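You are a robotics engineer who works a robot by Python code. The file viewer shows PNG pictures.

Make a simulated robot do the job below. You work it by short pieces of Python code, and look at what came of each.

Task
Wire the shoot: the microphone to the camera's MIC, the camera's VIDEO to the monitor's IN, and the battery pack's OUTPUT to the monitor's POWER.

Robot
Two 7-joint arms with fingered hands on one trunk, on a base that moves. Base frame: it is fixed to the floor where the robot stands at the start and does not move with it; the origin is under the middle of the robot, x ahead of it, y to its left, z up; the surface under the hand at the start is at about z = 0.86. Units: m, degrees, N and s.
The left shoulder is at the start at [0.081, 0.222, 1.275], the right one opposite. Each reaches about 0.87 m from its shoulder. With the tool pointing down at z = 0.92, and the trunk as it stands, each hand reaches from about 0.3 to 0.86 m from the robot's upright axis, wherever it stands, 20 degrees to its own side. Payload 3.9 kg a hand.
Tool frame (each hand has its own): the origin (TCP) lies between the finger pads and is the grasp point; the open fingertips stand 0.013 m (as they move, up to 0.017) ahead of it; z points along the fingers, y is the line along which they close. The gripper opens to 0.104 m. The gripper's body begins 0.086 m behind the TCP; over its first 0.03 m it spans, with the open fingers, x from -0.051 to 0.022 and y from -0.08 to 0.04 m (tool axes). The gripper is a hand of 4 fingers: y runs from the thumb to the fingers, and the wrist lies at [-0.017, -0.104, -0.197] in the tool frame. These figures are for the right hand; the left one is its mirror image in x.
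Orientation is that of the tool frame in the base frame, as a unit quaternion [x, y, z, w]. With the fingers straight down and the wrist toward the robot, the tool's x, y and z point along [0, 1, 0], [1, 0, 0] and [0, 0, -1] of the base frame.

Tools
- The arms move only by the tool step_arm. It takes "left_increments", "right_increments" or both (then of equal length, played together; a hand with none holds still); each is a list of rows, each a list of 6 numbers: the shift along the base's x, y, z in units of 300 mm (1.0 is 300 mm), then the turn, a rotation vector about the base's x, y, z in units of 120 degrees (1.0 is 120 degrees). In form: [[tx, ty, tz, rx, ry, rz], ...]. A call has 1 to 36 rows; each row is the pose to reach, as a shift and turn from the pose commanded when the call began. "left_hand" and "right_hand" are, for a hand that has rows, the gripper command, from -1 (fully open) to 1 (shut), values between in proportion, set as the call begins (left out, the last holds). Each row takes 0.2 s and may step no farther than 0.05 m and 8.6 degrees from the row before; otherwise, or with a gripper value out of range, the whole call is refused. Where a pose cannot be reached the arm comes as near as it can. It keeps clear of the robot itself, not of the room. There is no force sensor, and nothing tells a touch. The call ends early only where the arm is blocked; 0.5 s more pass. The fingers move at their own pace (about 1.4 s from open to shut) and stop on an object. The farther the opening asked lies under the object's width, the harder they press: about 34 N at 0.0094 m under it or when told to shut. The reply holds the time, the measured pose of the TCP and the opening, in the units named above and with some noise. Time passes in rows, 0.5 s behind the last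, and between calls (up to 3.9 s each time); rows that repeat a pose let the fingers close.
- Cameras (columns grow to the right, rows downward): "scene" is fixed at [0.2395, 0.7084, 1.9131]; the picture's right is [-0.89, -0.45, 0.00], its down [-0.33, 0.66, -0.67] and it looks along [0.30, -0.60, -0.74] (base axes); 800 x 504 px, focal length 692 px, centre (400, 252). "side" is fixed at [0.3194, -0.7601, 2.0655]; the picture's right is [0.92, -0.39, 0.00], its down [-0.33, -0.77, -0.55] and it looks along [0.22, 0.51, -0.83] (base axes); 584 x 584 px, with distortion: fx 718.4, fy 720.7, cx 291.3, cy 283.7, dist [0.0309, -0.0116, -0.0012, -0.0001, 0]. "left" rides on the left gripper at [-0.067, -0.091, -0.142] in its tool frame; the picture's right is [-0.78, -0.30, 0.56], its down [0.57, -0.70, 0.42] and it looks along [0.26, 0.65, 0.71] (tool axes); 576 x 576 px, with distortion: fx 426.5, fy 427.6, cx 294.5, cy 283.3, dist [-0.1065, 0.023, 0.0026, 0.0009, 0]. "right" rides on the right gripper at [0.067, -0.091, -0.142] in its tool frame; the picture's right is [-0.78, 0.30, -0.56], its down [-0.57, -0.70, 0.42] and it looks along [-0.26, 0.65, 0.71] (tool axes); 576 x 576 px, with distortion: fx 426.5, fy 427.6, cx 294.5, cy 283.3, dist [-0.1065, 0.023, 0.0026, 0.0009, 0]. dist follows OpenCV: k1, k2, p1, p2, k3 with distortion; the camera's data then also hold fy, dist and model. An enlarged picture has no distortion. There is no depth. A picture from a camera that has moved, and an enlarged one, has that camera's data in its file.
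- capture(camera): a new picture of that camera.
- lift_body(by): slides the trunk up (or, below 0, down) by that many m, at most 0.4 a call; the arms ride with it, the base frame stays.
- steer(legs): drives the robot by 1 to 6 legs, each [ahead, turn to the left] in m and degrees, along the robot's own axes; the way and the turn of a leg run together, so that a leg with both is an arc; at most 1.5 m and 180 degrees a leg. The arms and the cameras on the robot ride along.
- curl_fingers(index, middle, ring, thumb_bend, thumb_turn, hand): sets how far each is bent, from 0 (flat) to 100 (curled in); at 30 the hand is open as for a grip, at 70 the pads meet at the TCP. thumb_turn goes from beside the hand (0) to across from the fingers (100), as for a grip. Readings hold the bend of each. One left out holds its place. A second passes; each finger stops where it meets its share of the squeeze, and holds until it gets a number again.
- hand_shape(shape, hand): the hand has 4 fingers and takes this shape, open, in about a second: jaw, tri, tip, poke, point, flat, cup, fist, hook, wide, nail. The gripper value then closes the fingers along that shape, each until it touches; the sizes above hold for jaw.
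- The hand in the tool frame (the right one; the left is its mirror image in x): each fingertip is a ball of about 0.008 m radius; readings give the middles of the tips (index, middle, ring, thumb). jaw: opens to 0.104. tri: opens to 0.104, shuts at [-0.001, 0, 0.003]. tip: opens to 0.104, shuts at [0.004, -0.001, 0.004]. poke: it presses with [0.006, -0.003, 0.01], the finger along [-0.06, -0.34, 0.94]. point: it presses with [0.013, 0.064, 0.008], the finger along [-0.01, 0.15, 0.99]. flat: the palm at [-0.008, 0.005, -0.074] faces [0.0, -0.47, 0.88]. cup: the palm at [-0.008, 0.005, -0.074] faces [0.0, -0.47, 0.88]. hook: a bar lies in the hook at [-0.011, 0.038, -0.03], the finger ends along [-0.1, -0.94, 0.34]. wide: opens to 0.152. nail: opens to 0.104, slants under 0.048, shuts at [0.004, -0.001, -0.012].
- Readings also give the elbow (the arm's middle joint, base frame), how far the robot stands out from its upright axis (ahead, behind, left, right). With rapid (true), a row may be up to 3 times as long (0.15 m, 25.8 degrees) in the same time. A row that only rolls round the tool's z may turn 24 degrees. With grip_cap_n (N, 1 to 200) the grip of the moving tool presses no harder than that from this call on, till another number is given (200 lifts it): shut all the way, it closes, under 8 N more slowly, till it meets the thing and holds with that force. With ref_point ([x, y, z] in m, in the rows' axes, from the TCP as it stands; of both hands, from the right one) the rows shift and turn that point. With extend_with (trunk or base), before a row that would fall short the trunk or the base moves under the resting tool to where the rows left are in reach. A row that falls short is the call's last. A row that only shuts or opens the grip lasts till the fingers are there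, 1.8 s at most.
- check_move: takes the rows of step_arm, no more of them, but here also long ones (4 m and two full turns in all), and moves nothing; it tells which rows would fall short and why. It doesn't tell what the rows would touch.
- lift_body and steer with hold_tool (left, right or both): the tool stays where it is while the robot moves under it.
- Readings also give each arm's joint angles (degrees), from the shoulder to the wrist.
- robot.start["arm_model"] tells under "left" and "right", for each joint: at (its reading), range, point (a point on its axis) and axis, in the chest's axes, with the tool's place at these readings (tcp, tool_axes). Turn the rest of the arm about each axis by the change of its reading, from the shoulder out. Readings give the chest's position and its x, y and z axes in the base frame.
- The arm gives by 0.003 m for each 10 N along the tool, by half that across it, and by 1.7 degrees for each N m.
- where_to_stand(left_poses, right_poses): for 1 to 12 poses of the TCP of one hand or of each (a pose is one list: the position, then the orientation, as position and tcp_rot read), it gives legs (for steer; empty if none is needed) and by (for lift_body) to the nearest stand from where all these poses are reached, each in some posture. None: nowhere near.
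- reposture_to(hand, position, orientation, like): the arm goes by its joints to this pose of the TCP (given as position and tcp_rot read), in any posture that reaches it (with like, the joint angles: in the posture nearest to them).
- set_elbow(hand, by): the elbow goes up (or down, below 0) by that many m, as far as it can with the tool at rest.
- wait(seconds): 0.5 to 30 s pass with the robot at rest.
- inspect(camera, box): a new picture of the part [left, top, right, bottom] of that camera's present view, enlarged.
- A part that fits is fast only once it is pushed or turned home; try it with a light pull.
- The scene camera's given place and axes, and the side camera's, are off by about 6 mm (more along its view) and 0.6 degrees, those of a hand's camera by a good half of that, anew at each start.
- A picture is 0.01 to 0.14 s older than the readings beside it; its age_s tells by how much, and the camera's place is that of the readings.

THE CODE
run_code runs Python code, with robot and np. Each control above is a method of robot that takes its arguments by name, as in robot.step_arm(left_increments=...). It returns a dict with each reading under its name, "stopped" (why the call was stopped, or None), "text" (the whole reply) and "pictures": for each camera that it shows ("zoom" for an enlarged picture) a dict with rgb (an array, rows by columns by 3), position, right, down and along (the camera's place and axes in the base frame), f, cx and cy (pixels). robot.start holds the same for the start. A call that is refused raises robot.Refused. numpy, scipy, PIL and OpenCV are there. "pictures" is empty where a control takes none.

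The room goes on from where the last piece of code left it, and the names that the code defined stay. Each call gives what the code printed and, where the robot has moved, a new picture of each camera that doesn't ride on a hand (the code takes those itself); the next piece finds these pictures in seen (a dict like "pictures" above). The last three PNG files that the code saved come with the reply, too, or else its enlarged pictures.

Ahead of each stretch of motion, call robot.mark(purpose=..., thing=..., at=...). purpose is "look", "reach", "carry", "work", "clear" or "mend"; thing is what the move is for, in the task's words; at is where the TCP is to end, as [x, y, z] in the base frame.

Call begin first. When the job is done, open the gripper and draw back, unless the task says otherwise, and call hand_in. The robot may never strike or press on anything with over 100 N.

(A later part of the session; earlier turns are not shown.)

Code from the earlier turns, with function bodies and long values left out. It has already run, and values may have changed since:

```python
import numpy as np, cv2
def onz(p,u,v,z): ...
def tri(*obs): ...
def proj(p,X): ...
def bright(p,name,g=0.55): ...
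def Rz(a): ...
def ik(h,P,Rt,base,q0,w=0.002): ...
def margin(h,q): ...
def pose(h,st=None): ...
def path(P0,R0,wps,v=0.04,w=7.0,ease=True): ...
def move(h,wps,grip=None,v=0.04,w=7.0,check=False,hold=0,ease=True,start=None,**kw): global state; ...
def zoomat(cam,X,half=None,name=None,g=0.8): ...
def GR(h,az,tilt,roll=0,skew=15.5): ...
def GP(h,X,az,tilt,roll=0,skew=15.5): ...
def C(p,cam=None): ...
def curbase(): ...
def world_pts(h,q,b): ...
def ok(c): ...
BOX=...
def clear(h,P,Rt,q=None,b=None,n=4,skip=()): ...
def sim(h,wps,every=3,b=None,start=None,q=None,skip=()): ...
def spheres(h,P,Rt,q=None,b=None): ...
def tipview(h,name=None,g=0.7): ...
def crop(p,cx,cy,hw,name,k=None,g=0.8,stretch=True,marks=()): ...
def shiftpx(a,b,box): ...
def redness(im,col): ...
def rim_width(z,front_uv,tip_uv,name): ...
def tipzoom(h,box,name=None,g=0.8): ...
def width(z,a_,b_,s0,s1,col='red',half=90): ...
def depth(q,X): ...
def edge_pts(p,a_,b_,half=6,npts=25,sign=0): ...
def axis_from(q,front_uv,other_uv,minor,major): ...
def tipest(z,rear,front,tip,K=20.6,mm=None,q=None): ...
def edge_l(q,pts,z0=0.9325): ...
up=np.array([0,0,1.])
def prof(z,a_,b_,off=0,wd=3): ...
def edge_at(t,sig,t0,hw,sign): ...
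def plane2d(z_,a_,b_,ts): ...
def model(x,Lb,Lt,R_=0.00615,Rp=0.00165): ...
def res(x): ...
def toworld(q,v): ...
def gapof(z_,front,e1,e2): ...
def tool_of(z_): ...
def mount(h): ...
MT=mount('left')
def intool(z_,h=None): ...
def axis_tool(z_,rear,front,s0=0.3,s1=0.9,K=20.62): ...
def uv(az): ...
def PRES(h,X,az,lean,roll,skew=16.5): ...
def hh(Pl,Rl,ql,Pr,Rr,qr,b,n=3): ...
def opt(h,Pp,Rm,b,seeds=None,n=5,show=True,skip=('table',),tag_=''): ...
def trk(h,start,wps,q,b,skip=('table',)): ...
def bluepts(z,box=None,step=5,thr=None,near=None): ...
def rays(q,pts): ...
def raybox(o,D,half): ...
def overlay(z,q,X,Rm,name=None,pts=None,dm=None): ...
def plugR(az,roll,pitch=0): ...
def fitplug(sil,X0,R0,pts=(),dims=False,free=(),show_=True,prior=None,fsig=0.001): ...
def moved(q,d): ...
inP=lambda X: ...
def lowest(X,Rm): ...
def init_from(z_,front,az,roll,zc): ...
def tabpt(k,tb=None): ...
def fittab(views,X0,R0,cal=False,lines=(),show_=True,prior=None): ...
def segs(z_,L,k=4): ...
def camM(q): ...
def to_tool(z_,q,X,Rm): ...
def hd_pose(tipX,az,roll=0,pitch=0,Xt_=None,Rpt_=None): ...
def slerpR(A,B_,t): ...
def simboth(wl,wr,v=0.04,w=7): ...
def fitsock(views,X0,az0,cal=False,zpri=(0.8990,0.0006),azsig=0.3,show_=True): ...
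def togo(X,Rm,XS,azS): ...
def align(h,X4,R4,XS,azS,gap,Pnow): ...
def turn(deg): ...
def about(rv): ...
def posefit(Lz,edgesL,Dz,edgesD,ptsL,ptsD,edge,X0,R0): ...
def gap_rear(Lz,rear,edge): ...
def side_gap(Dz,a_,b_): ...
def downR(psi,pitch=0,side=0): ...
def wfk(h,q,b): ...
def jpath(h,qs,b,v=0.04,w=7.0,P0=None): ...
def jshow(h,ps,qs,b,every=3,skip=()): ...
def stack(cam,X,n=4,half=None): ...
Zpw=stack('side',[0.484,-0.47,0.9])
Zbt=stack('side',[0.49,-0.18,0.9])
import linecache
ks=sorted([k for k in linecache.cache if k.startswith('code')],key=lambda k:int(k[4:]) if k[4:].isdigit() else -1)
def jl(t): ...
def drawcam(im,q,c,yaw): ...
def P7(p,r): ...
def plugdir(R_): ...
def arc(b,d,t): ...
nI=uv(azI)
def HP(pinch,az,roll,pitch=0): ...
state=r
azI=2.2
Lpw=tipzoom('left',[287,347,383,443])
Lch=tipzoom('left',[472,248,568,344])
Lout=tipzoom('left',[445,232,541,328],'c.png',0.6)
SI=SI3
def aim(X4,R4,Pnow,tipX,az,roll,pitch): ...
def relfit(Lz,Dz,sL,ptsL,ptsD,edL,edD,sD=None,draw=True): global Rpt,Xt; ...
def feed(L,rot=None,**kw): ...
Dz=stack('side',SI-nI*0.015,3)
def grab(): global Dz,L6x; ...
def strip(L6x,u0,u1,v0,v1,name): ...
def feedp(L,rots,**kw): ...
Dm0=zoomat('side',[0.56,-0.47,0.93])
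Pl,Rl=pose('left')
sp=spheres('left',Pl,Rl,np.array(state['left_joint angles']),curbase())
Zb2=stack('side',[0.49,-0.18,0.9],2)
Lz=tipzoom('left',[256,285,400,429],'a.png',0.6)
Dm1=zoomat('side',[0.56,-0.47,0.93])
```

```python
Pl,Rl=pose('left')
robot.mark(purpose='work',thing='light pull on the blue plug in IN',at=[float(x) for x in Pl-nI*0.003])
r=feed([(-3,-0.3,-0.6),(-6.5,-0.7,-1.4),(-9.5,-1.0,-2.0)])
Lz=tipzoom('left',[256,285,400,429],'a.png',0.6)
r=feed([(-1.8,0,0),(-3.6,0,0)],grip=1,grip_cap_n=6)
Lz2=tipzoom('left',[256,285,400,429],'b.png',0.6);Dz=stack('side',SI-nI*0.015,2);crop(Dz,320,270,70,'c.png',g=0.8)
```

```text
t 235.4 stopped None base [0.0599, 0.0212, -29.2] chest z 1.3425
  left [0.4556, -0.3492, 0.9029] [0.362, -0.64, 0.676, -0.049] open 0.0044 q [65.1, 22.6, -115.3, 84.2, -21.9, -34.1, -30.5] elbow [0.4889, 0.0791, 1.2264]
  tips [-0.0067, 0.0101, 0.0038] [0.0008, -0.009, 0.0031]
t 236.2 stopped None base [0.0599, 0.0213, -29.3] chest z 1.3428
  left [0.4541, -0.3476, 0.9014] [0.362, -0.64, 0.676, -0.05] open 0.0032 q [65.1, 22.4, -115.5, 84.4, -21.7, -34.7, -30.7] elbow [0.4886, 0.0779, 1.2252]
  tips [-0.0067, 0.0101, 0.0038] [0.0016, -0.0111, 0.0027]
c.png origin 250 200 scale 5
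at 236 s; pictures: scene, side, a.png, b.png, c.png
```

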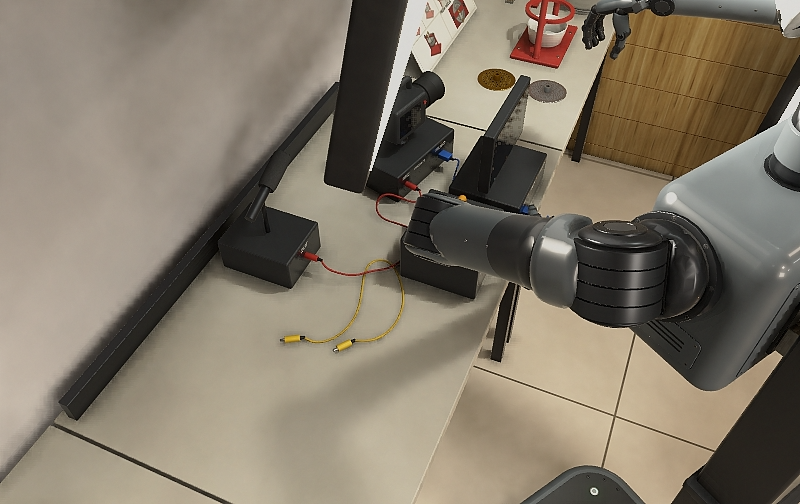

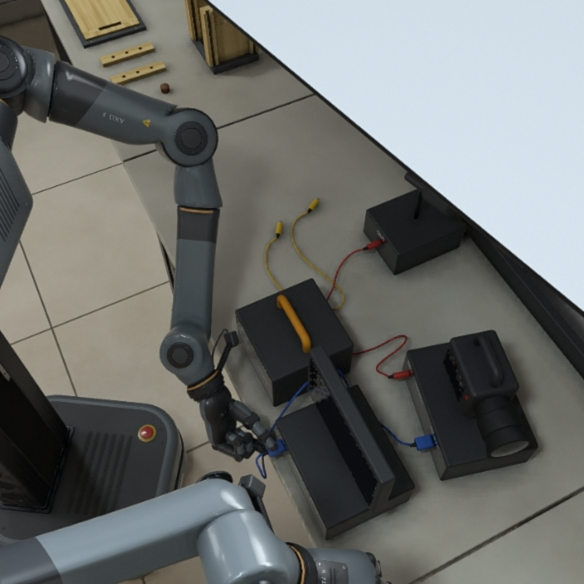

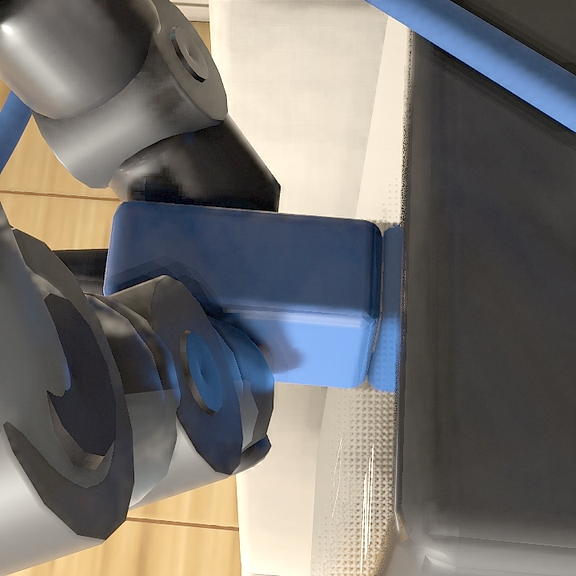

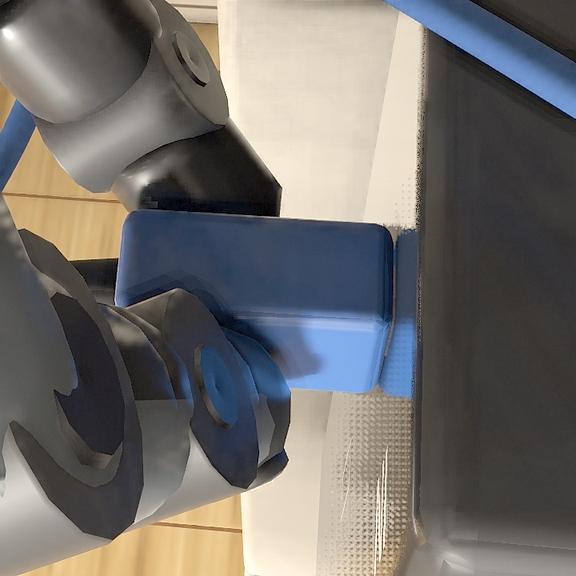

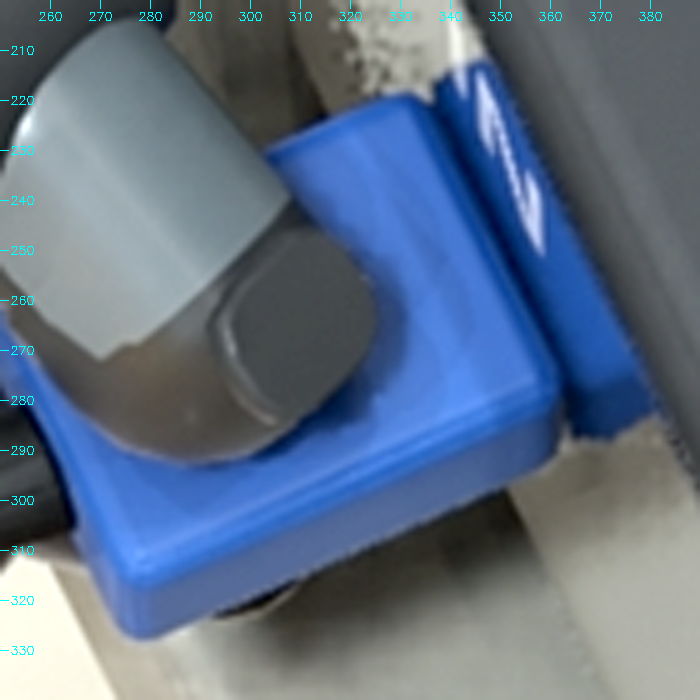

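```python
Lg=tipzoom('left',[306,312,402,408],'c.png',0.6)
Dy=stack('side',[0.69,0.115,0.866],3);Sy=stack('scene',[0.69,0.115,0.866],3)
bright(Dy,'a.png',0.8);bright(Sy,'b.png',0.8)
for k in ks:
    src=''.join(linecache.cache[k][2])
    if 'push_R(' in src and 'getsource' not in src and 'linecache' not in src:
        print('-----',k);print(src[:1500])
```

```text
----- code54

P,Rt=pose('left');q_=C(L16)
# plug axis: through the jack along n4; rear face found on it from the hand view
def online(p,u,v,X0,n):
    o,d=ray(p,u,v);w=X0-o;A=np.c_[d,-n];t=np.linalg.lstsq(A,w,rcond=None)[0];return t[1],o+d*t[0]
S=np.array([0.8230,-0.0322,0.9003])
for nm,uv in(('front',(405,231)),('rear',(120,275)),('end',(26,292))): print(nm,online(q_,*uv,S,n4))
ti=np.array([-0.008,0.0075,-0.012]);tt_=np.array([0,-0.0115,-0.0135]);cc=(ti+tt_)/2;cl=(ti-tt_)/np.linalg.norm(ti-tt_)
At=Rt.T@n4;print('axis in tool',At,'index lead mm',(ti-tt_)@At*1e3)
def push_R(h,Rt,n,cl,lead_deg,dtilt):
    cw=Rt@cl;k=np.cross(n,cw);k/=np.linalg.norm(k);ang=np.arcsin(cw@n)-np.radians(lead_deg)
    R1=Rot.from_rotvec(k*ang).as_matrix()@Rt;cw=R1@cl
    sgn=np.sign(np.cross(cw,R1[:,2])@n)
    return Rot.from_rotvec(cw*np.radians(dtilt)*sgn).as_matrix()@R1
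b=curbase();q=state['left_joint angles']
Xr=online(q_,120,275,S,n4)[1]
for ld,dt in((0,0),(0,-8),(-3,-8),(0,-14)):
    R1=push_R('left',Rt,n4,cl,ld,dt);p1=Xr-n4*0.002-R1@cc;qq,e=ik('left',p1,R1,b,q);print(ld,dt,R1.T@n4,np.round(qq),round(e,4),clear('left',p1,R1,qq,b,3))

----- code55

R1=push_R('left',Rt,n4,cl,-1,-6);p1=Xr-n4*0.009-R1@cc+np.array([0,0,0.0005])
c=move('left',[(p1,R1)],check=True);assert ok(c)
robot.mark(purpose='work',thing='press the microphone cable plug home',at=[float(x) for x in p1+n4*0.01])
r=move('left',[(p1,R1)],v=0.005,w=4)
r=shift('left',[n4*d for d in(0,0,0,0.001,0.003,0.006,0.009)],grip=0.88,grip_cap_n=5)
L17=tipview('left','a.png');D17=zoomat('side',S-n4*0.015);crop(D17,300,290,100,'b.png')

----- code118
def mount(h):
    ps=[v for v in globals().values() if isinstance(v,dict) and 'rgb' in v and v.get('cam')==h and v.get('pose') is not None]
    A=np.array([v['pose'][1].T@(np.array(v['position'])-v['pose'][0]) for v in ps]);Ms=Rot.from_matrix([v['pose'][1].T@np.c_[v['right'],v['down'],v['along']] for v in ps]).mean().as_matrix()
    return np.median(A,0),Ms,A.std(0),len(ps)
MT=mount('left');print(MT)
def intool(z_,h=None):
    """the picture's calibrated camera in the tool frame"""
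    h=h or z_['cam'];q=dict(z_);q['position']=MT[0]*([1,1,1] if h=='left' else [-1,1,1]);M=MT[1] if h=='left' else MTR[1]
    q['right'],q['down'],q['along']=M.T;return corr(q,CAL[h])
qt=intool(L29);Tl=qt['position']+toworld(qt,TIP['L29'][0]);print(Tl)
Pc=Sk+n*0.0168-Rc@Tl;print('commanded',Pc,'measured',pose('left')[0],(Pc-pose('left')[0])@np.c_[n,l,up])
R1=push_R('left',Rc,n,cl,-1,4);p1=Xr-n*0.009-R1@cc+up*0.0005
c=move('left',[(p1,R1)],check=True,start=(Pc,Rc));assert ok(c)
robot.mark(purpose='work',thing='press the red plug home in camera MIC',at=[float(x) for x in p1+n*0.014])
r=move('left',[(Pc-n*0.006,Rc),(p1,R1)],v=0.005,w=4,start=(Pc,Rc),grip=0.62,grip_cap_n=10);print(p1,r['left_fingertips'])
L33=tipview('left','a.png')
at 236 s; pictures: c.png, a.png, b.png
```

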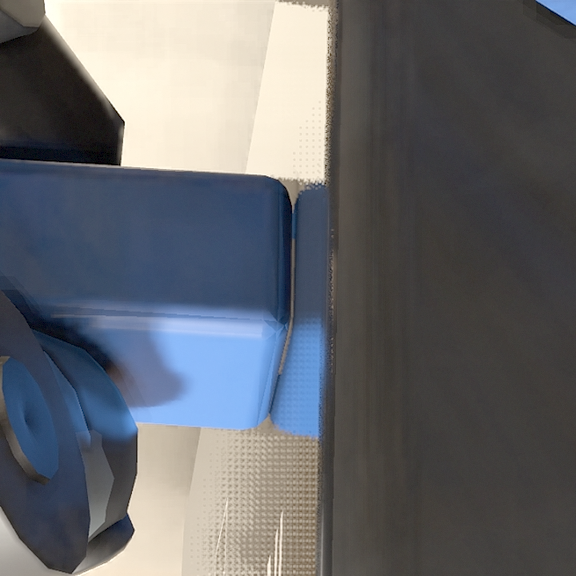

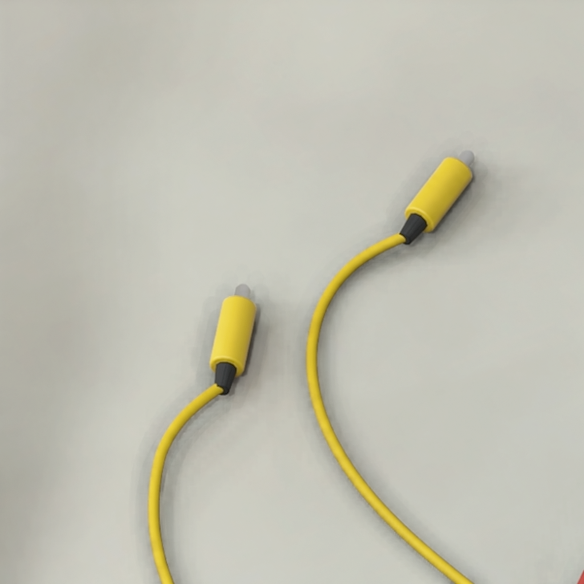

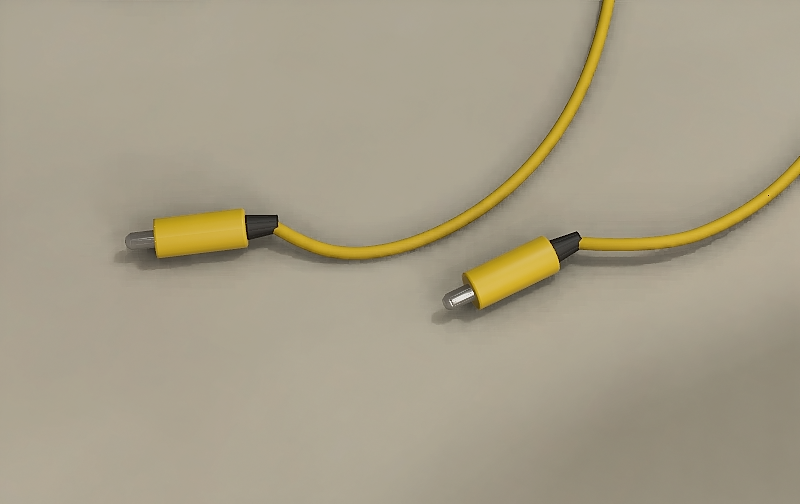

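```python
qD,qS=C(Dy),C(Sy)
Y2t=tri((qD,244,285),(qS,443,305));Y2n=tri((qD,223,391),(qS,580,241));Y1t=tri((qD,471,152),(qS,125,242));Y1n=tri((qD,405,240),(qS,277,224));print(Y2t,Y2n,Y1t,Y1n)
for t,n_ in((Y2t[0],Y2n[0]),(Y1t[0],Y1n[0])): d=t-n_;print(np.linalg.norm(d),np.degrees(np.arctan2(d[1],d[0])))
print('OUTPUT',tri((C(Lout),283.5,290),(C(Zbt),252.2,198.2)),'CHARGE',tri((C(Lch),288,288),(C(Zbt),363.7,410)))
crop(Lpw,288,288,140,'a.png');crop(Lch,288,288,100,'b.png')
b=curbase();q0=np.array(state['left_joint angles'])
a2=(Y2t[0]-Y2n[0])*[1,1,0];a2/=np.linalg.norm(a2);azY2=np.degrees(np.arctan2(a2[1],a2[0]))
a1=(Y1t[0]-Y1n[0])*[1,1,0];a1/=np.linalg.norm(a1);azY1=np.degrees(np.arctan2(a1[1],a1[0]))
for nm,t,a_,az_ in(('y2',Y2t[0],a2,azY2),('y1',Y1t[0],a1,azY1)):
  for tl in(15,25,32):
    pin=t-a_*0.029;pin[2]=0.868;pp=GP('left',pin,az_,tl,0,15.5);opt('left',*pp,b,seeds=[np.array([75,40,-60,80,95,-95,-60.]),np.array([60,60,-100,80,60,-90,-100.])],n=2,skip=(),tag_=nm+' tilt %d'%tl)
```

```text
(array([0.6716, 0.1235, 0.8657]), [0.0003, 0.0003]) (array([0.6465, 0.0834, 0.8647]), [0.0001, 0.0001]) (array([0.7712, 0.1475, 0.8664]), [0.0001, 0.0001]) (array([0.7331, 0.1202, 0.8653]), [0.0004, 0.0004])
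0.04732084600552184 58.03582685558568
0.04693721337182102 35.596927502867885
OUTPUT (array([ 0.4871, -0.1463,  0.8996]), [0.0005, 0.0005]) CHARGE (array([ 0.492 , -0.2262,  0.9009]), [0.0001, 0.0001])
a.png origin 148 148 scale 2
b.png origin 188 188 scale 3
y2 tilt 15 [  65   50  -99   71  108  -84 -134] m 30 elb [0.53 0.19 1.29] [(0.069, 'ringk', 'table'), (0.079, 'knuck', 'table')]
y2 tilt 25 [  67   46 -103   71  103  -86 -125] m 29 elb [0.53 0.18 1.28] [(0.056, 'ringk', 'table'), (0.057, 'j6', 'bat')]
y2 tilt 32 [  68   43 -107   70  102  -86 -119] m 28 elb [0.53 0.16 1.28] [(0.039, 'j6', 'bat'), (0.043, 'j6', 'bath')]
y1 tilt 15 [ 57   3  78  22 -81 -91 163] m 8 elb [0.46 0.06 1.19] [(0.062, 'flange', 'mic'), (0.066, 'heel', 'mic')]
y1 tilt 25 [ 62  40 -97  32 -93  86   6] m 28 elb [0.52 0.16 1.25] [(0.056, 'ringk', 'table'), (0.063, 'j6', 'boom1')]
y1 tilt 32 [  65   43 -107   61   86  -84 -143] m 29 elb [0.52 0.16 1.27] [(0.045, 'j6', 'bat'), (0.045, 'ringk', 'table')]
at 236 s; pictures: a.png, b.png
```

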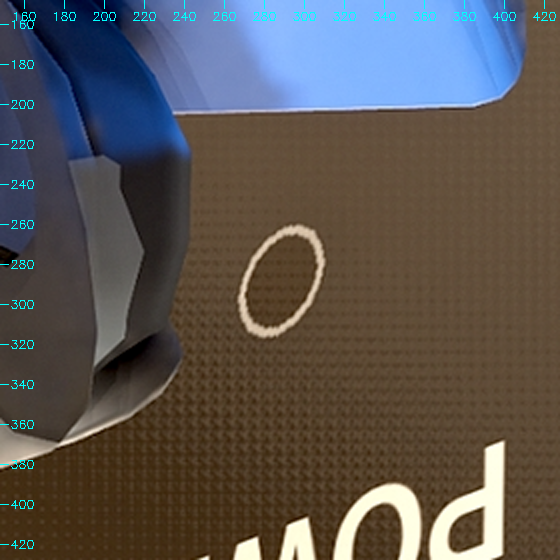

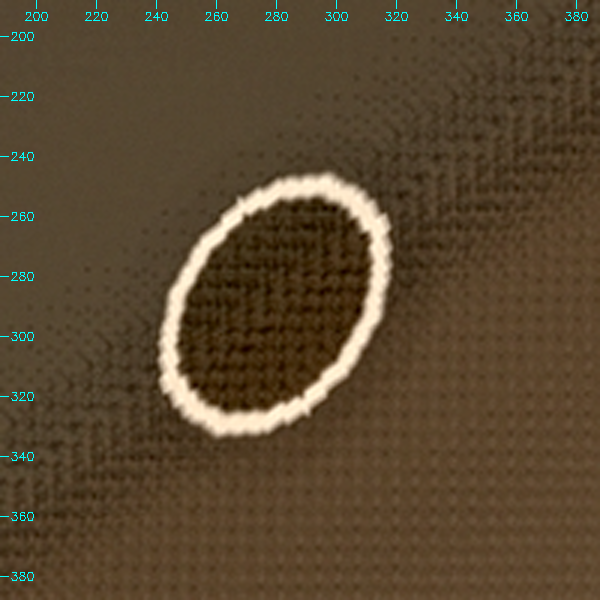

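```python
SO=np.array([0.4871,-0.1463,0.8996]);azO=3.5;nO=uv(azO);lO=np.cross(up,nO)
t_=tri((C(Lpw),288.5,288.5),(C(Zpw),294.8,299.3));print('POWER',t_);SP=t_[0]
print('CHARGE',tri((C(Lch),279.5,289.5),(C(Zbt),363.7,410)))
BOX['bat']=([0.5675,-0.1815],3.5,[0.078,0.078],0.86,0.971)
Y2=Y2t[0].copy();TY=28
def ypin(tip,a_,back=0.0285): p=tip-a_*back;p[2]=0.8680;return p
GY=GP('left',ypin(Y2,a2),azY2,TY,0,15.5)
Pl,Rl=pose('left');zb=Rl[:,2]*[1,1,0];zb/=np.linalg.norm(zb)
wp=[(Pl-zb*0.018+[0,0,0.001],Rl),(Pl-zb*0.05+[-0.008,0,0.025],Rl),GP('left',[0.46,-0.12,1.02],25,TY,-55,15.5),GP('left',[0.59,0.05,0.99],50,TY,-15,15.5),(GY[0]+[-0.004,-0.002,0.03],GY[1])]
qy=sim('left',wp,3);c=move('left',wp,check=True)
print('grasp',clear('left',*GY,qy,b,3))
for rl in(-40,-55,-70):
    pp=GP('left',SO-nO*0.019,azO,TY,rl,15.5);opt('left',*pp,b,seeds=[q0],n=0,tag_='OUTPUT roll %d'%rl);print('   ',clear('left',*pp,None,None,3))
    pp=GP('left',SP-nI*0.019,azI,TY,rl,15.5);opt('left',*pp,b,seeds=[q0],n=0,tag_='POWER roll %d'%rl);print('   ',clear('left',*pp,None,None,3))
```

```text
POWER (array([ 0.4811, -0.4745,  0.9001]), [0.0009, 0.0009])
CHARGE (array([ 0.4917, -0.2265,  0.9011]), [0.0004, 0.0004])
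0 [  64   24 -116   88  -23  -37  -31] 0.0 elb [0.49 0.09 1.23] [(0.021, 'hcam', 'bat'), (0.027, 'idxpip', 'table'), (0.038, 'thumb', 'mon')]
3 [  78   34 -122  119    0  -54  -41] 0.0 elb [0.52 0.1  1.31] [(0.077, 'thumb', 'bat'), (0.08, 'idxpip', 'table'), (0.086, 'idxpip', 'bat')]
6 [  94   45 -124  139   30  -63  -51] 0.0 elb [0.53 0.13 1.4 ] [(0.067, 'idxpip', 'bat'), (0.094, 'ringpip', 'bat'), (0.104, 'thumb', 'bat')]
9 [ 121   42 -141  142   59  -42  -54] 0.0 elb [0.48 0.1  1.52] [(0.069, 'ringpip', 'bat'), (0.087, 'idxpip', 'bat'), (0.104, 'thumb', 'bat')]
12 [ 118   49 -141  130   97  -47  -89] 0.0 elb [0.5  0.14 1.51] [(0.091, 'ringpip', 'bat'), (0.111, 'ringk', 'bat'), (0.116, 'thumb', 'bath')]
15 [ 103   49 -135  104  117  -64 -113] 0.0 elb [0.52 0.14 1.44] [(0.104, 'ringpip', 'table'), (0.11, 'flange', 'bath'), (0.114, 'palm', 'bat')]
18 [  85   40 -130   75  124  -75 -126] 0.0 elb [0.53 0.12 1.35] [(0.039, 'ringpip', 'table'), (0.06, 'idxpip', 'table'), (0.068, 'j6', 'bath')]
19 rows: every row is in reach
left fingertips at the last pose, as now bent (base frame): [[0.643, 0.104, 0.899], [0.635, 0.059, 0.946], [0.631, 0.039, 0.944], [0.661, 0.089, 0.899]]
grasp [(0.009, 'ringpip', 'table'), (0.03, 'idxpip', 'table'), (0.044, 'thumb', 'table')]
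OUTPUT roll -40 [  60   43 -102  120   38  -74 -103] m 23 elb [0.51 0.17 1.24] [(0.048, 'heel', 'bat'), (0.06, 'knuck', 'bat')]
    [(0.021, 'thumb', 'bat'), (0.027, 'idxpip', 'table'), (0.032, 'idxpip', 'bat')]
POWER roll -40 none
    [(0.03, 'idxpip', 'mon'), (0.033, 'idxpip', 'table'), (0.034, 'thumb', 'mon')]
OUTPUT roll -55 [  43   50  -94  122   16  -65 -104] m 21 elb [0.48 0.25 1.2 ] [(0.047, 'heel', 'bat'), (0.064, 'knuck', 'bat')]
    [(0.013, 'idxpip', 'table'), (0.021, 'thumb', 'bat'), (0.031, 'idxpip', 'bat')]
POWER roll -55 [  72  -16 -101   40   63  -50 -120] m 6 elb [ 0.36 -0.07  1.23] [(0.052, 'knuck', 'mon'), (0.063, 'hcam', 'scr')]
    [(0.022, 'idxpip', 'table'), (0.03, 'idxpip', 'mon'), (0.032, 'thumb', 'mon')]
OUTPUT roll -70 [ 35  55 -95 120  -6 -49 -93] m 24 elb [0.46 0.29 1.2 ] [(0.053, 'heel', 'bat'), (0.066, 'knuck', 'bat')]
    [(0.0, 'idxpip', 'table'), (0.021, 'thumb', 'bat'), (0.029, 'knuck', 'table')]
POWER roll -70 [  64   -5  -98   54   33  -41 -101] m 18 elb [ 0.4  -0.03  1.2 ] [(0.052, 'knuck', 'mon'), (0.054, 'heel', 'mon')]
    [(0.015, 'idxpip', 'table'), (0.028, 'thumb', 'mon'), (0.03, 'idxpip', 'mon')]
at 236 s; pictures: scene, side
```

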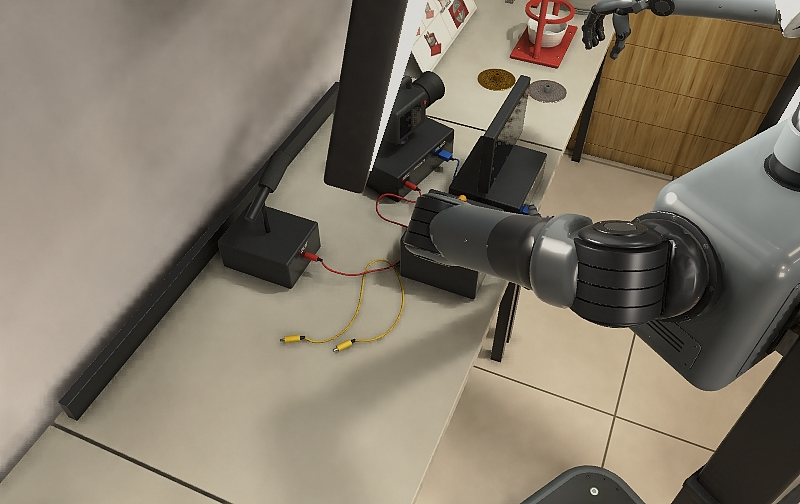

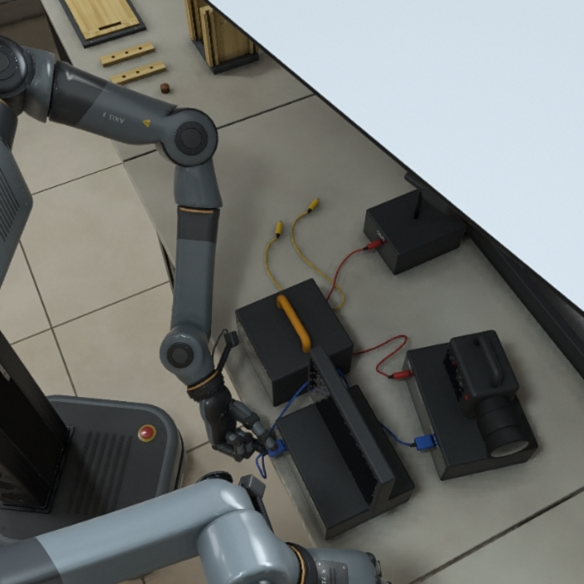

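```python
wp=[(Pl-zb*0.018+[0,0,0.001],Rl),(Pl-zb*0.04+[-0.008,0,0.03],slerpR(Rl,GR('left',15,TY,-40),0.2)),GP('left',[0.43,-0.27,1.02],25,TY,-40,15.5),GP('left',[0.54,-0.13,1.055],50,TY,-8,15.5),GP('left',[0.63,0.03,0.99],58,TY,0,15.5),(GY[0]+[-0.004,-0.006,0.03],GY[1])]
qy=sim('left',wp,2);c=move('left',wp,check=True)
```

```text
0 [  65   24 -116   88  -22  -37  -31] 0.0 elb [0.49 0.09 1.23] [(0.022, 'hcam', 'bat'), (0.027, 'idxpip', 'table'), (0.038, 'thumb', 'mon')]
2 [  82   24 -121  106    9  -46  -43] 0.0 elb [0.51 0.05 1.31] [(0.065, 'idxpip', 'table'), (0.069, 'thumb', 'bat'), (0.078, 'idxpip', 'mon')]
4 [  95   22 -118  113   40  -49  -53] 0.0 elb [0.49 0.02 1.38] [(0.089, 'thumb', 'bat'), (0.09, 'idxpip', 'bat'), (0.092, 'idxpip', 'mon')]
6 [ 102   20 -111  112   69  -57  -68] 0.0 elb [0.48 0.   1.41] [(0.094, 'idxpip', 'bat'), (0.112, 'thumb', 'bat'), (0.115, 'idxpip', 'mon')]
8 [ 103   18 -105  106   89  -68  -78] 0.0 elb [ 0.47 -0.01  1.42] [(0.106, 'idxpip', 'bat'), (0.114, 'thumb', 'scr'), (0.124, 'ringpip', 'bat')]
10 [ 101   24 -101  102  103  -76  -86] 0.0 elb [0.49 0.02 1.42] [(0.088, 'thumb', 'scr'), (0.1, 'idxpip', 'bat'), (0.106, 'ringpip', 'bat')]
12 [  98   31 -100   96  113  -85  -94] 0.0 elb [0.51 0.05 1.41] [(0.08, 'flange', 'scr'), (0.086, 'ringpip', 'bat'), (0.087, 'heel', 'scr')]
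14 [  96   37 -102   92  119  -92  -99] 0.0 elb [0.52 0.08 1.41] [(0.064, 'ringpip', 'bath'), (0.081, 'idxpip', 'bath'), (0.082, 'ringpip', 'bat')]
16 [  92   45 -106   91  117  -92 -105] 0.0 elb [0.53 0.12 1.4 ] [(0.048, 'ringpip', 'bath'), (0.066, 'ringpip', 'bat'), (0.073, 'ringk', 'bath')]
18 [  87   49 -109   87  116  -91 -112] 0.0 elb [0.53 0.15 1.38] [(0.078, 'palm', 'bath'), (0.082, 'ringk', 'bath'), (0.083, 'ringpip', 'bat')]
20 [  81   49 -112   81  112  -86 -118] 0.0 elb [0.54 0.16 1.35] [(0.078, 'ringpip', 'table'), (0.085, 'flange', 'bat'), (0.09, 'palm', 'bat')]
22 [  76   47 -113   76  110  -83 -121] 0.0 elb [0.53 0.16 1.32] [(0.039, 'ringpip', 'table'), (0.06, 'idxpip', 'table'), (0.069, 'j6', 'bath')]
23 rows: every row is in reach
left fingertips at the last pose, as now bent (base frame): [[0.643, 0.1, 0.899], [0.635, 0.055, 0.946], [0.631, 0.035, 0.944], [0.661, 0.085, 0.899]]
at 236 s; pictures: scene, side
```

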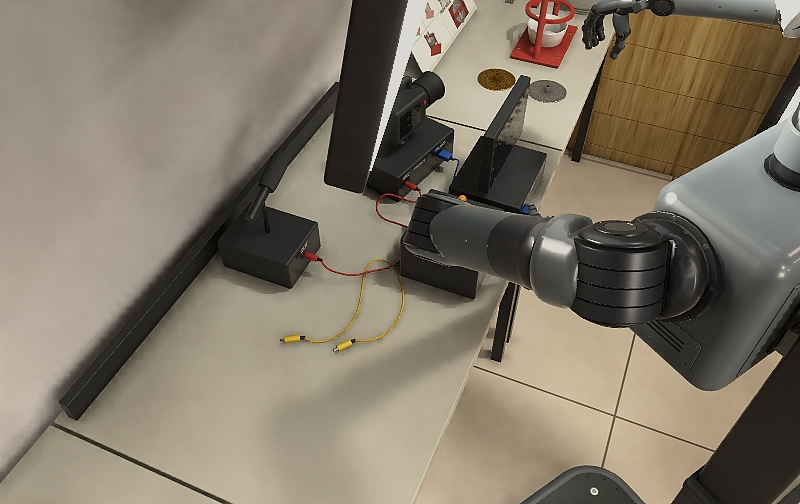

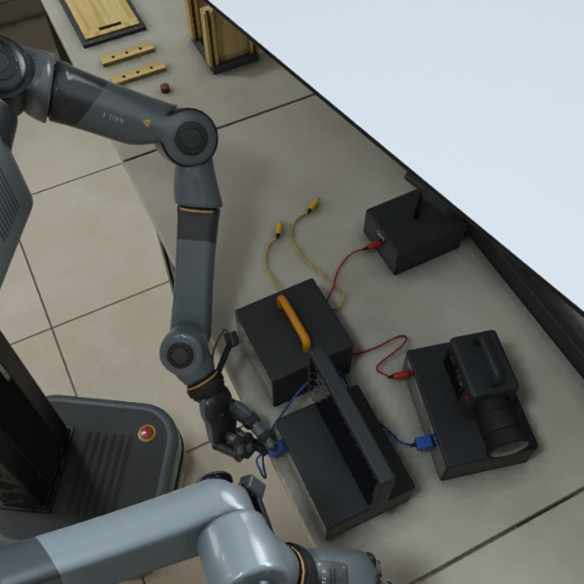

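```python
pa=np.array([0.49,0.285]);pb=np.array([0.70,-0.55]);dv=(pa-pb)/np.linalg.norm(pa-pb);nv=np.array([dv[1],-dv[0]])
print(nv);BOX['panel']=((pa+pb)/2+nv*0.04,np.degrees(np.arctan2(nv[1],nv[0])),[0.05,0.46],1.465,2.0)
def simq(h,wps,start=None,q=None,b=None,skip=(),v=0.04,w=7):
    P0,R0=start or pose(h);q=np.array(state[h+'_joint angles']) if q is None else q;b=b or curbase();ps=path(P0,R0,wps,v,w);ez=0;worst={};mm=999;ee=0
    for p,r_ in ps:
        q,e=ik(h,p,r_,b,q);ez=max(ez,world_pts(h,q,b)[3][2]);mm=min(mm,margin(h,q));ee=max(ee,e)
        for d_,k_,bn in clear(h,p,r_,q,b,40,skip): worst[bn]=min(worst.get(bn,(9,)),(d_,k_))
    print(len(ps),'rows; end',np.round(q).astype(int),'elbow max z %.2f margin %d err %.4f'%(ez,mm,ee),sorted([(v_[0],v_[1],k_) for k_,v_ in worst.items()])[:5]);return q
Rl0=Rl
for via in (
 [GP('left',[0.41,-0.16,0.94],8,TY,-62,15.5),GP('left',[0.49,-0.02,0.95],33,TY,-38,15.5),GP('left',[0.60,0.07,0.93],54,TY,-8,15.5)],
 [GP('left',[0.42,-0.17,0.94],8,TY,-75,15.5),GP('left',[0.53,0.0,0.94],25,TY,-60,15.5),GP('left',[0.62,0.08,0.93],50,TY,-20,15.5)],
 [GP('left',[0.42,-0.2,0.95],25,TY,-60,15.5),GP('left',[0.48,-0.05,0.97],60,TY,-30,15.5),GP('left',[0.60,0.07,0.94],62,TY,-8,15.5)],
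 [GP('left',[0.42,-0.2,0.95],35,TY,-80,15.5),GP('left',[0.50,-0.04,0.97],65,TY,-55,15.5),GP('left',[0.61,0.07,0.94],65,TY,-15,15.5)]):
    wp=[(Pl-zb*0.018+[0,0,0.001],Rl),(Pl-zb*0.05+[-0.008,0,0.015],Rl)]+via+[(GY[0]+[-0.004,-0.004,0.03],GY[1])]
    simq('left',wp)
```

```text
[0.9698 0.2439]
19 rows; end [  80   45 -119   76  115  -80 -123] elbow max z 1.43 margin 5 err 0.0000 [(-0.027, 'elbow', 'panel'), (0.022, 'hcam', 'bat'), (0.027, 'idxpip', 'table'), (0.038, 'thumb', 'mon'), (0.069, 'j6', 'bath')]
22 rows; end [  82   43 -123   76  118  -78 -124] elbow max z 1.44 margin 2 err 0.0000 [(-0.038, 'elbow', 'panel'), (0.021, 'hcam', 'bat'), (0.027, 'idxpip', 'table'), (0.038, 'thumb', 'mon'), (0.068, 'j6', 'bath')]
21 rows; end [  71   49 -105   77  104  -87 -120] elbow max z 1.37 margin 15 err 0.0000 [(0.021, 'hcam', 'bat'), (0.027, 'idxpip', 'table'), (0.032, 'elbow', 'panel'), (0.038, 'thumb', 'mon'), (0.071, 'j6', 'bath')]
21 rows; end [  63   50  -92   78   95  -94 -119] elbow max z 1.33 margin 11 err 0.0000 [(0.022, 'hcam', 'bat'), (0.027, 'idxpip', 'table'), (0.038, 'thumb', 'mon'), (0.072, 'elbow', 'panel'), (0.072, 'j6', 'bath')]
at 236 s; pictures: none, as the robot has not moved
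```

```python
c=move('left',wp,check=True);assert ok(c)
robot.mark(purpose='clear',thing='blue plug in the monitor IN',at=[float(x) for x in wp[1][0]])
r=robot.step_arm(left_increments=[[0]*6],left_hand=0.64);state=r;print(r['left_opening'],r['left_fingertips'])
Lr=tipview('left','c.png',0.6)
assert r['left_opening']>0.011
robot.mark(purpose='reach',thing='yellow power plug for the battery OUTPUT',at=[float(x) for x in wp[-1][0]])
r=move('left',wp,v=0.035,grip=0.55)
Ly=tipview('left','a.png');Dz=stack('side',SI-nI*0.015,2);bright(Dz,'b.png',0.6)
```

```text
21 rows: every row is in reach
left fingertips at the last pose, as now bent (base frame): [[0.643, 0.102, 0.899], [0.635, 0.057, 0.946], [0.631, 0.037, 0.944], [0.661, 0.087, 0.899]]
0.0167 [[-0.0087, 0.0155, 0.0052], [0.01, -0.0031, -0.0457], [0.0305, -0.0062, -0.0552], [0.0012, -0.0188, 0.0035]]
t 242.6 stopped None base [0.0599, 0.0213, -29.3] chest z 1.3424
  left [0.6496, 0.093, 0.8984] [-0.583, 0.776, 0.089, 0.224] open 0.0199 q [63.9, 50.6, -94.2, 77.9, 96.5, -92.6, -118.7] elbow [0.5248, 0.199, 1.2852]
at 243 s; pictures: scene, side, c.png, a.png, b.png
```

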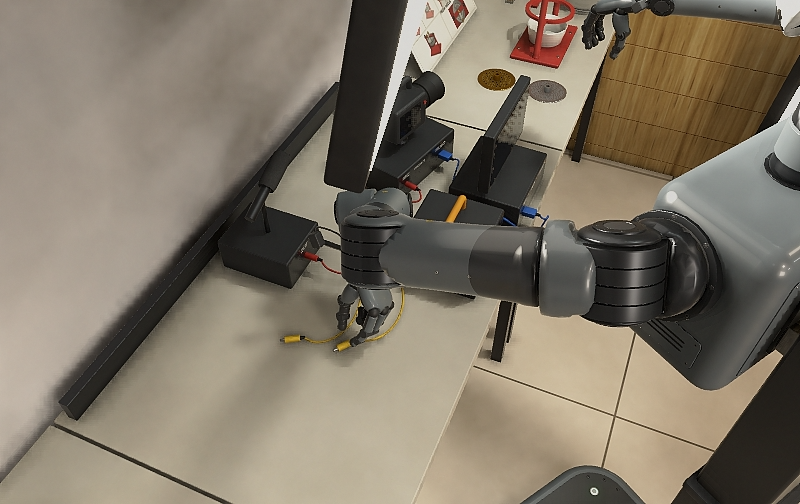

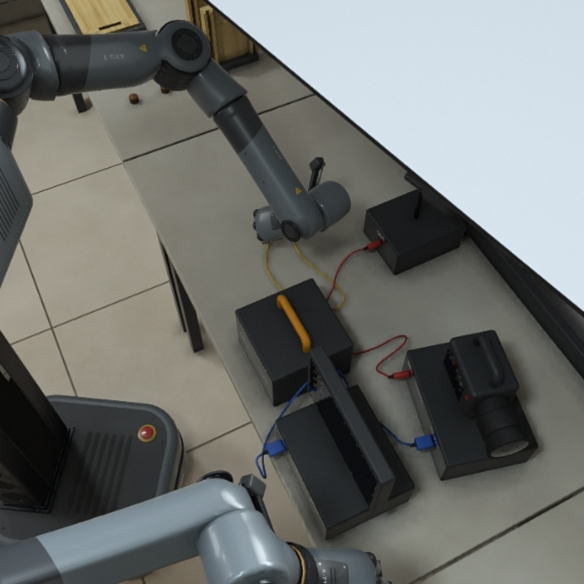

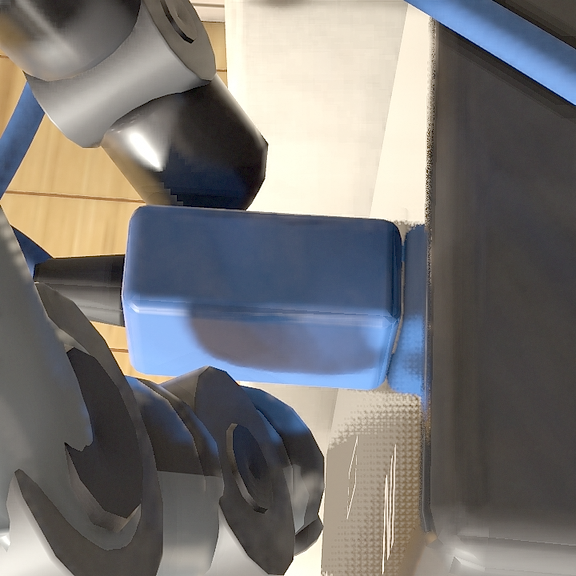

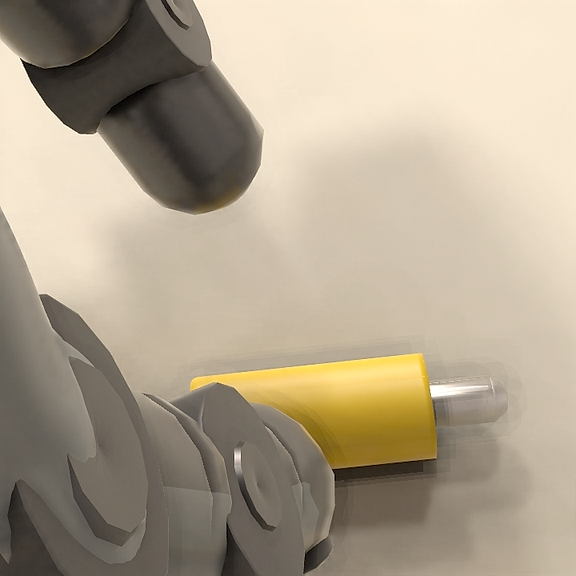

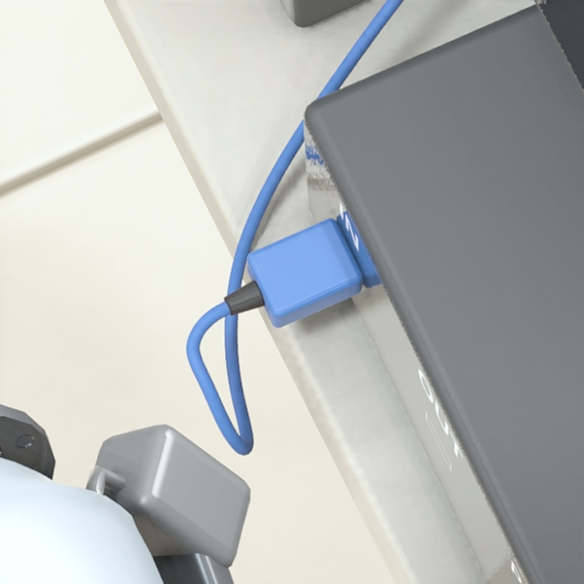

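```python
Ly=tipview('left');qy_=C(Ly)
e1=edge_pts(Ly,(260,369),(410,355),half=8,npts=10);e2=edge_pts(Ly,(345,466),(425,460),half=8,npts=10)
f1=np.polyfit(e1[:,0],e1[:,1],1);f2=np.polyfit(e2[:,0],e2[:,1],1);mid=(f1+f2)/2;print(f1,f2)
pA=onz(qy_,250,np.polyval(mid,250),0.866);pB=onz(qy_,509,np.polyval(mid,509),0.866);print(pA,pB,np.degrees(np.arctan2(*(pB-pA)[1::-1])))
print('diameter',(np.polyval(f2,380)-np.polyval(f1,380))/Ly['f']*depth(qy_,pA))
print('tip from the fixed cameras projects to',proj(qy_,Y2),' TCP',pose('left')[0],'aim',wp[-1][0],'cam-implied',Ly['position']-pose('left')[1]@MT[0])
print(state['left_fingertips'])
```

```text
[ -0.1072 398.1303] [ -0.106  504.5153]
[0.6557 0.0969 0.866 ] [0.6721 0.1229 0.866 ] 57.727241761568884
diameter 0.012713004290612043
tip from the fixed cameras projects to [509.524  391.5802]  TCP [0.6496 0.093  0.8984] aim [0.6503 0.0908 0.8993] cam-implied [0.6501 0.0924 0.8993]
[[-0.0079, 0.0183, 0.0049], [0.01, -0.0031, -0.0457], [0.0299, -0.0072, -0.0541], [0.0005, -0.021, 0.0034]]
at 243 s; pictures: 936_zoom.png
```

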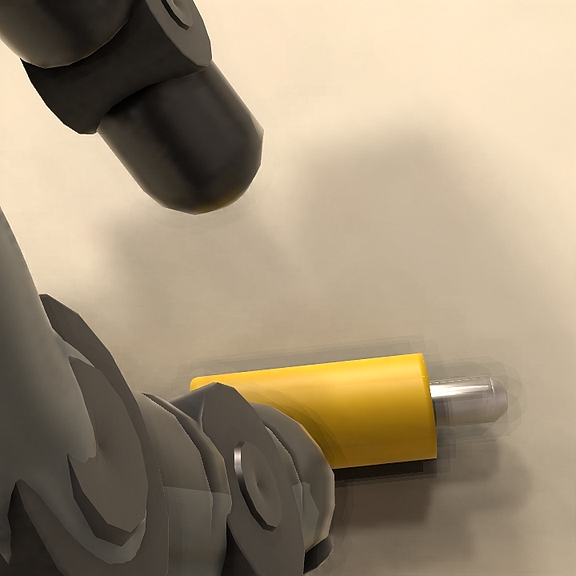

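```python
azY2=57.8;a2=uv(azY2);pin=pB-a2*0.0275;pin[2]=0.8679
GY=GP('left',pin,azY2,TY,0,17);Pl,Rl=pose('left');Pc=Ly['position']-Rl@MT[0];Pc[2]=(Pc[2]+Pl[2]+wp[-1][0][2])/3
w2=[(GY[0]+[0,0,0.008],GY[1]),GY]
c=move('left',w2,check=True,start=(Pc,Rl));assert ok(c)
robot.mark(purpose='reach',thing='yellow power plug for the battery OUTPUT',at=[float(x) for x in GY[0]])
r=move('left',w2,v=0.009,start=(Pc,Rl));print(GY[0])
La=tipview('left','a.png');Sa=zoomat('scene',pin,name='c.png')
Pl,Rl=pose('left');ft=np.array(state['left_fingertips']);print('tips',np.round(Pl+ft[[0,3]]@Rl.T,4),'rel plug',np.round((Pl+ft[[0,3]]@Rl.T-pB)@Rz(azY2)*1e3,1))
```

```text
1 rows: every row is in reach
left fingertips at the last pose, as now bent (base frame): [[0.641, 0.109, 0.867], [0.645, 0.065, 0.906], [0.642, 0.045, 0.905], [0.676, 0.089, 0.871]]
t 244.0 stopped None base [0.0599, 0.0213, -29.3] chest z 1.3437
  left [0.6553, 0.0958, 0.8727] [-0.587, 0.772, 0.085, 0.228] open 0.0206 q [61.5, 46.7, -94.3, 71.3, 94.9, -90.6, -120.8] elbow [0.5215, 0.1879, 1.2639]
[0.6553 0.0951 0.8692]
tips [[0.6406 0.1101 0.8707]
 [0.6759 0.0905 0.8723]] rel plug [[-27.6  19.8   4.7]
 [-25.4 -20.5   6.3]]
at 244 s; pictures: scene, side, a.png, c.png
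```

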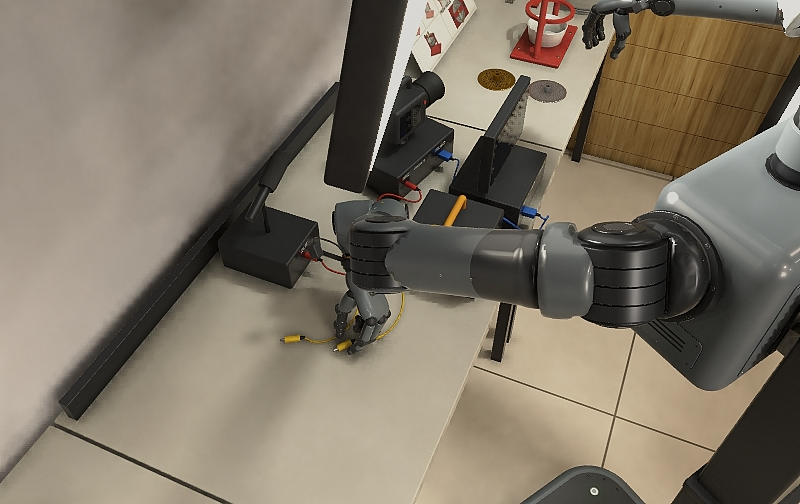

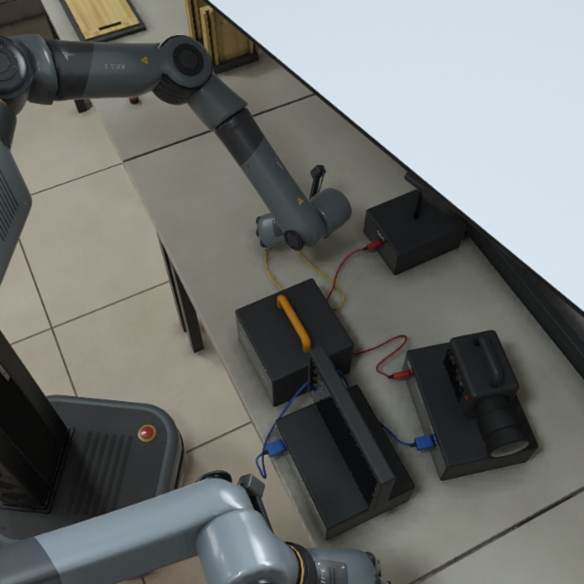

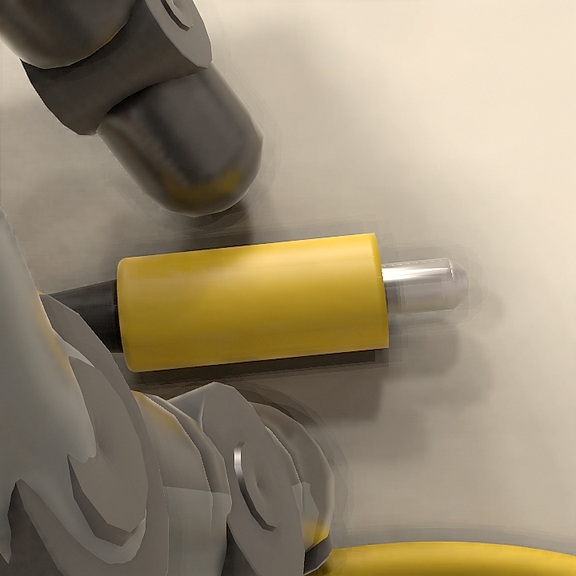

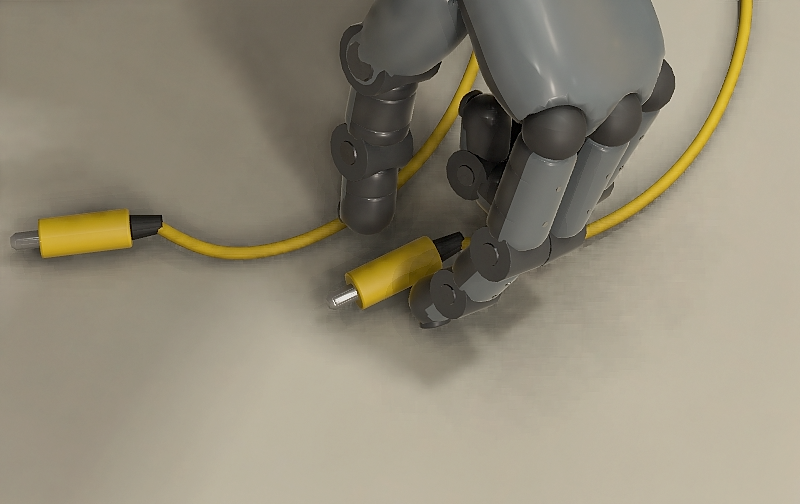

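```python
q_=C(La);print('cam-implied TCP',La['position']-Rl@MT[0],'tip projects to',proj(q_,pB),'seen at (468,283)')
for dz in(0,-0.002,-0.004): print(dz,proj(moved(q_,np.array([0,0,dz])),pB))
e1=edge_pts(La,(135,257),(360,235),half=8,npts=12);e2=edge_pts(La,(145,370),(375,349),half=8,npts=12)
f1=np.polyfit(e1[:,0],e1[:,1],1);f2=np.polyfit(e2[:,0],e2[:,1],1);print('diameter at the read height',(np.polyval(f2,300)-np.polyval(f1,300))/La['f']*depth(q_,pB-a2*0.019))
qs=C(Sa);W_=Pl+ft[[0,3]]@Rl.T;print([proj(qs,x) for x in W_],proj(qs,pB))
crop(Sa,390,255,110,'a.png',marks=[proj(qs,x) for x in W_]+[proj(qs,pB)])
```

```text
cam-implied TCP [0.6559 0.0959 0.8729] tip projects to [465.3616 290.8671] seen at (468,283)
0 [465.3616 290.8671]
-0.002 [466.341 283.292]
-0.004 [467.339  275.5731]
diameter at the read height 0.012409002142696269
[array([435.9196, 300.8698]), array([367.5329, 208.6798])] [326.6418 302.6213]
a.png origin 280 145 scale 3
at 244 s; pictures: a.png
```

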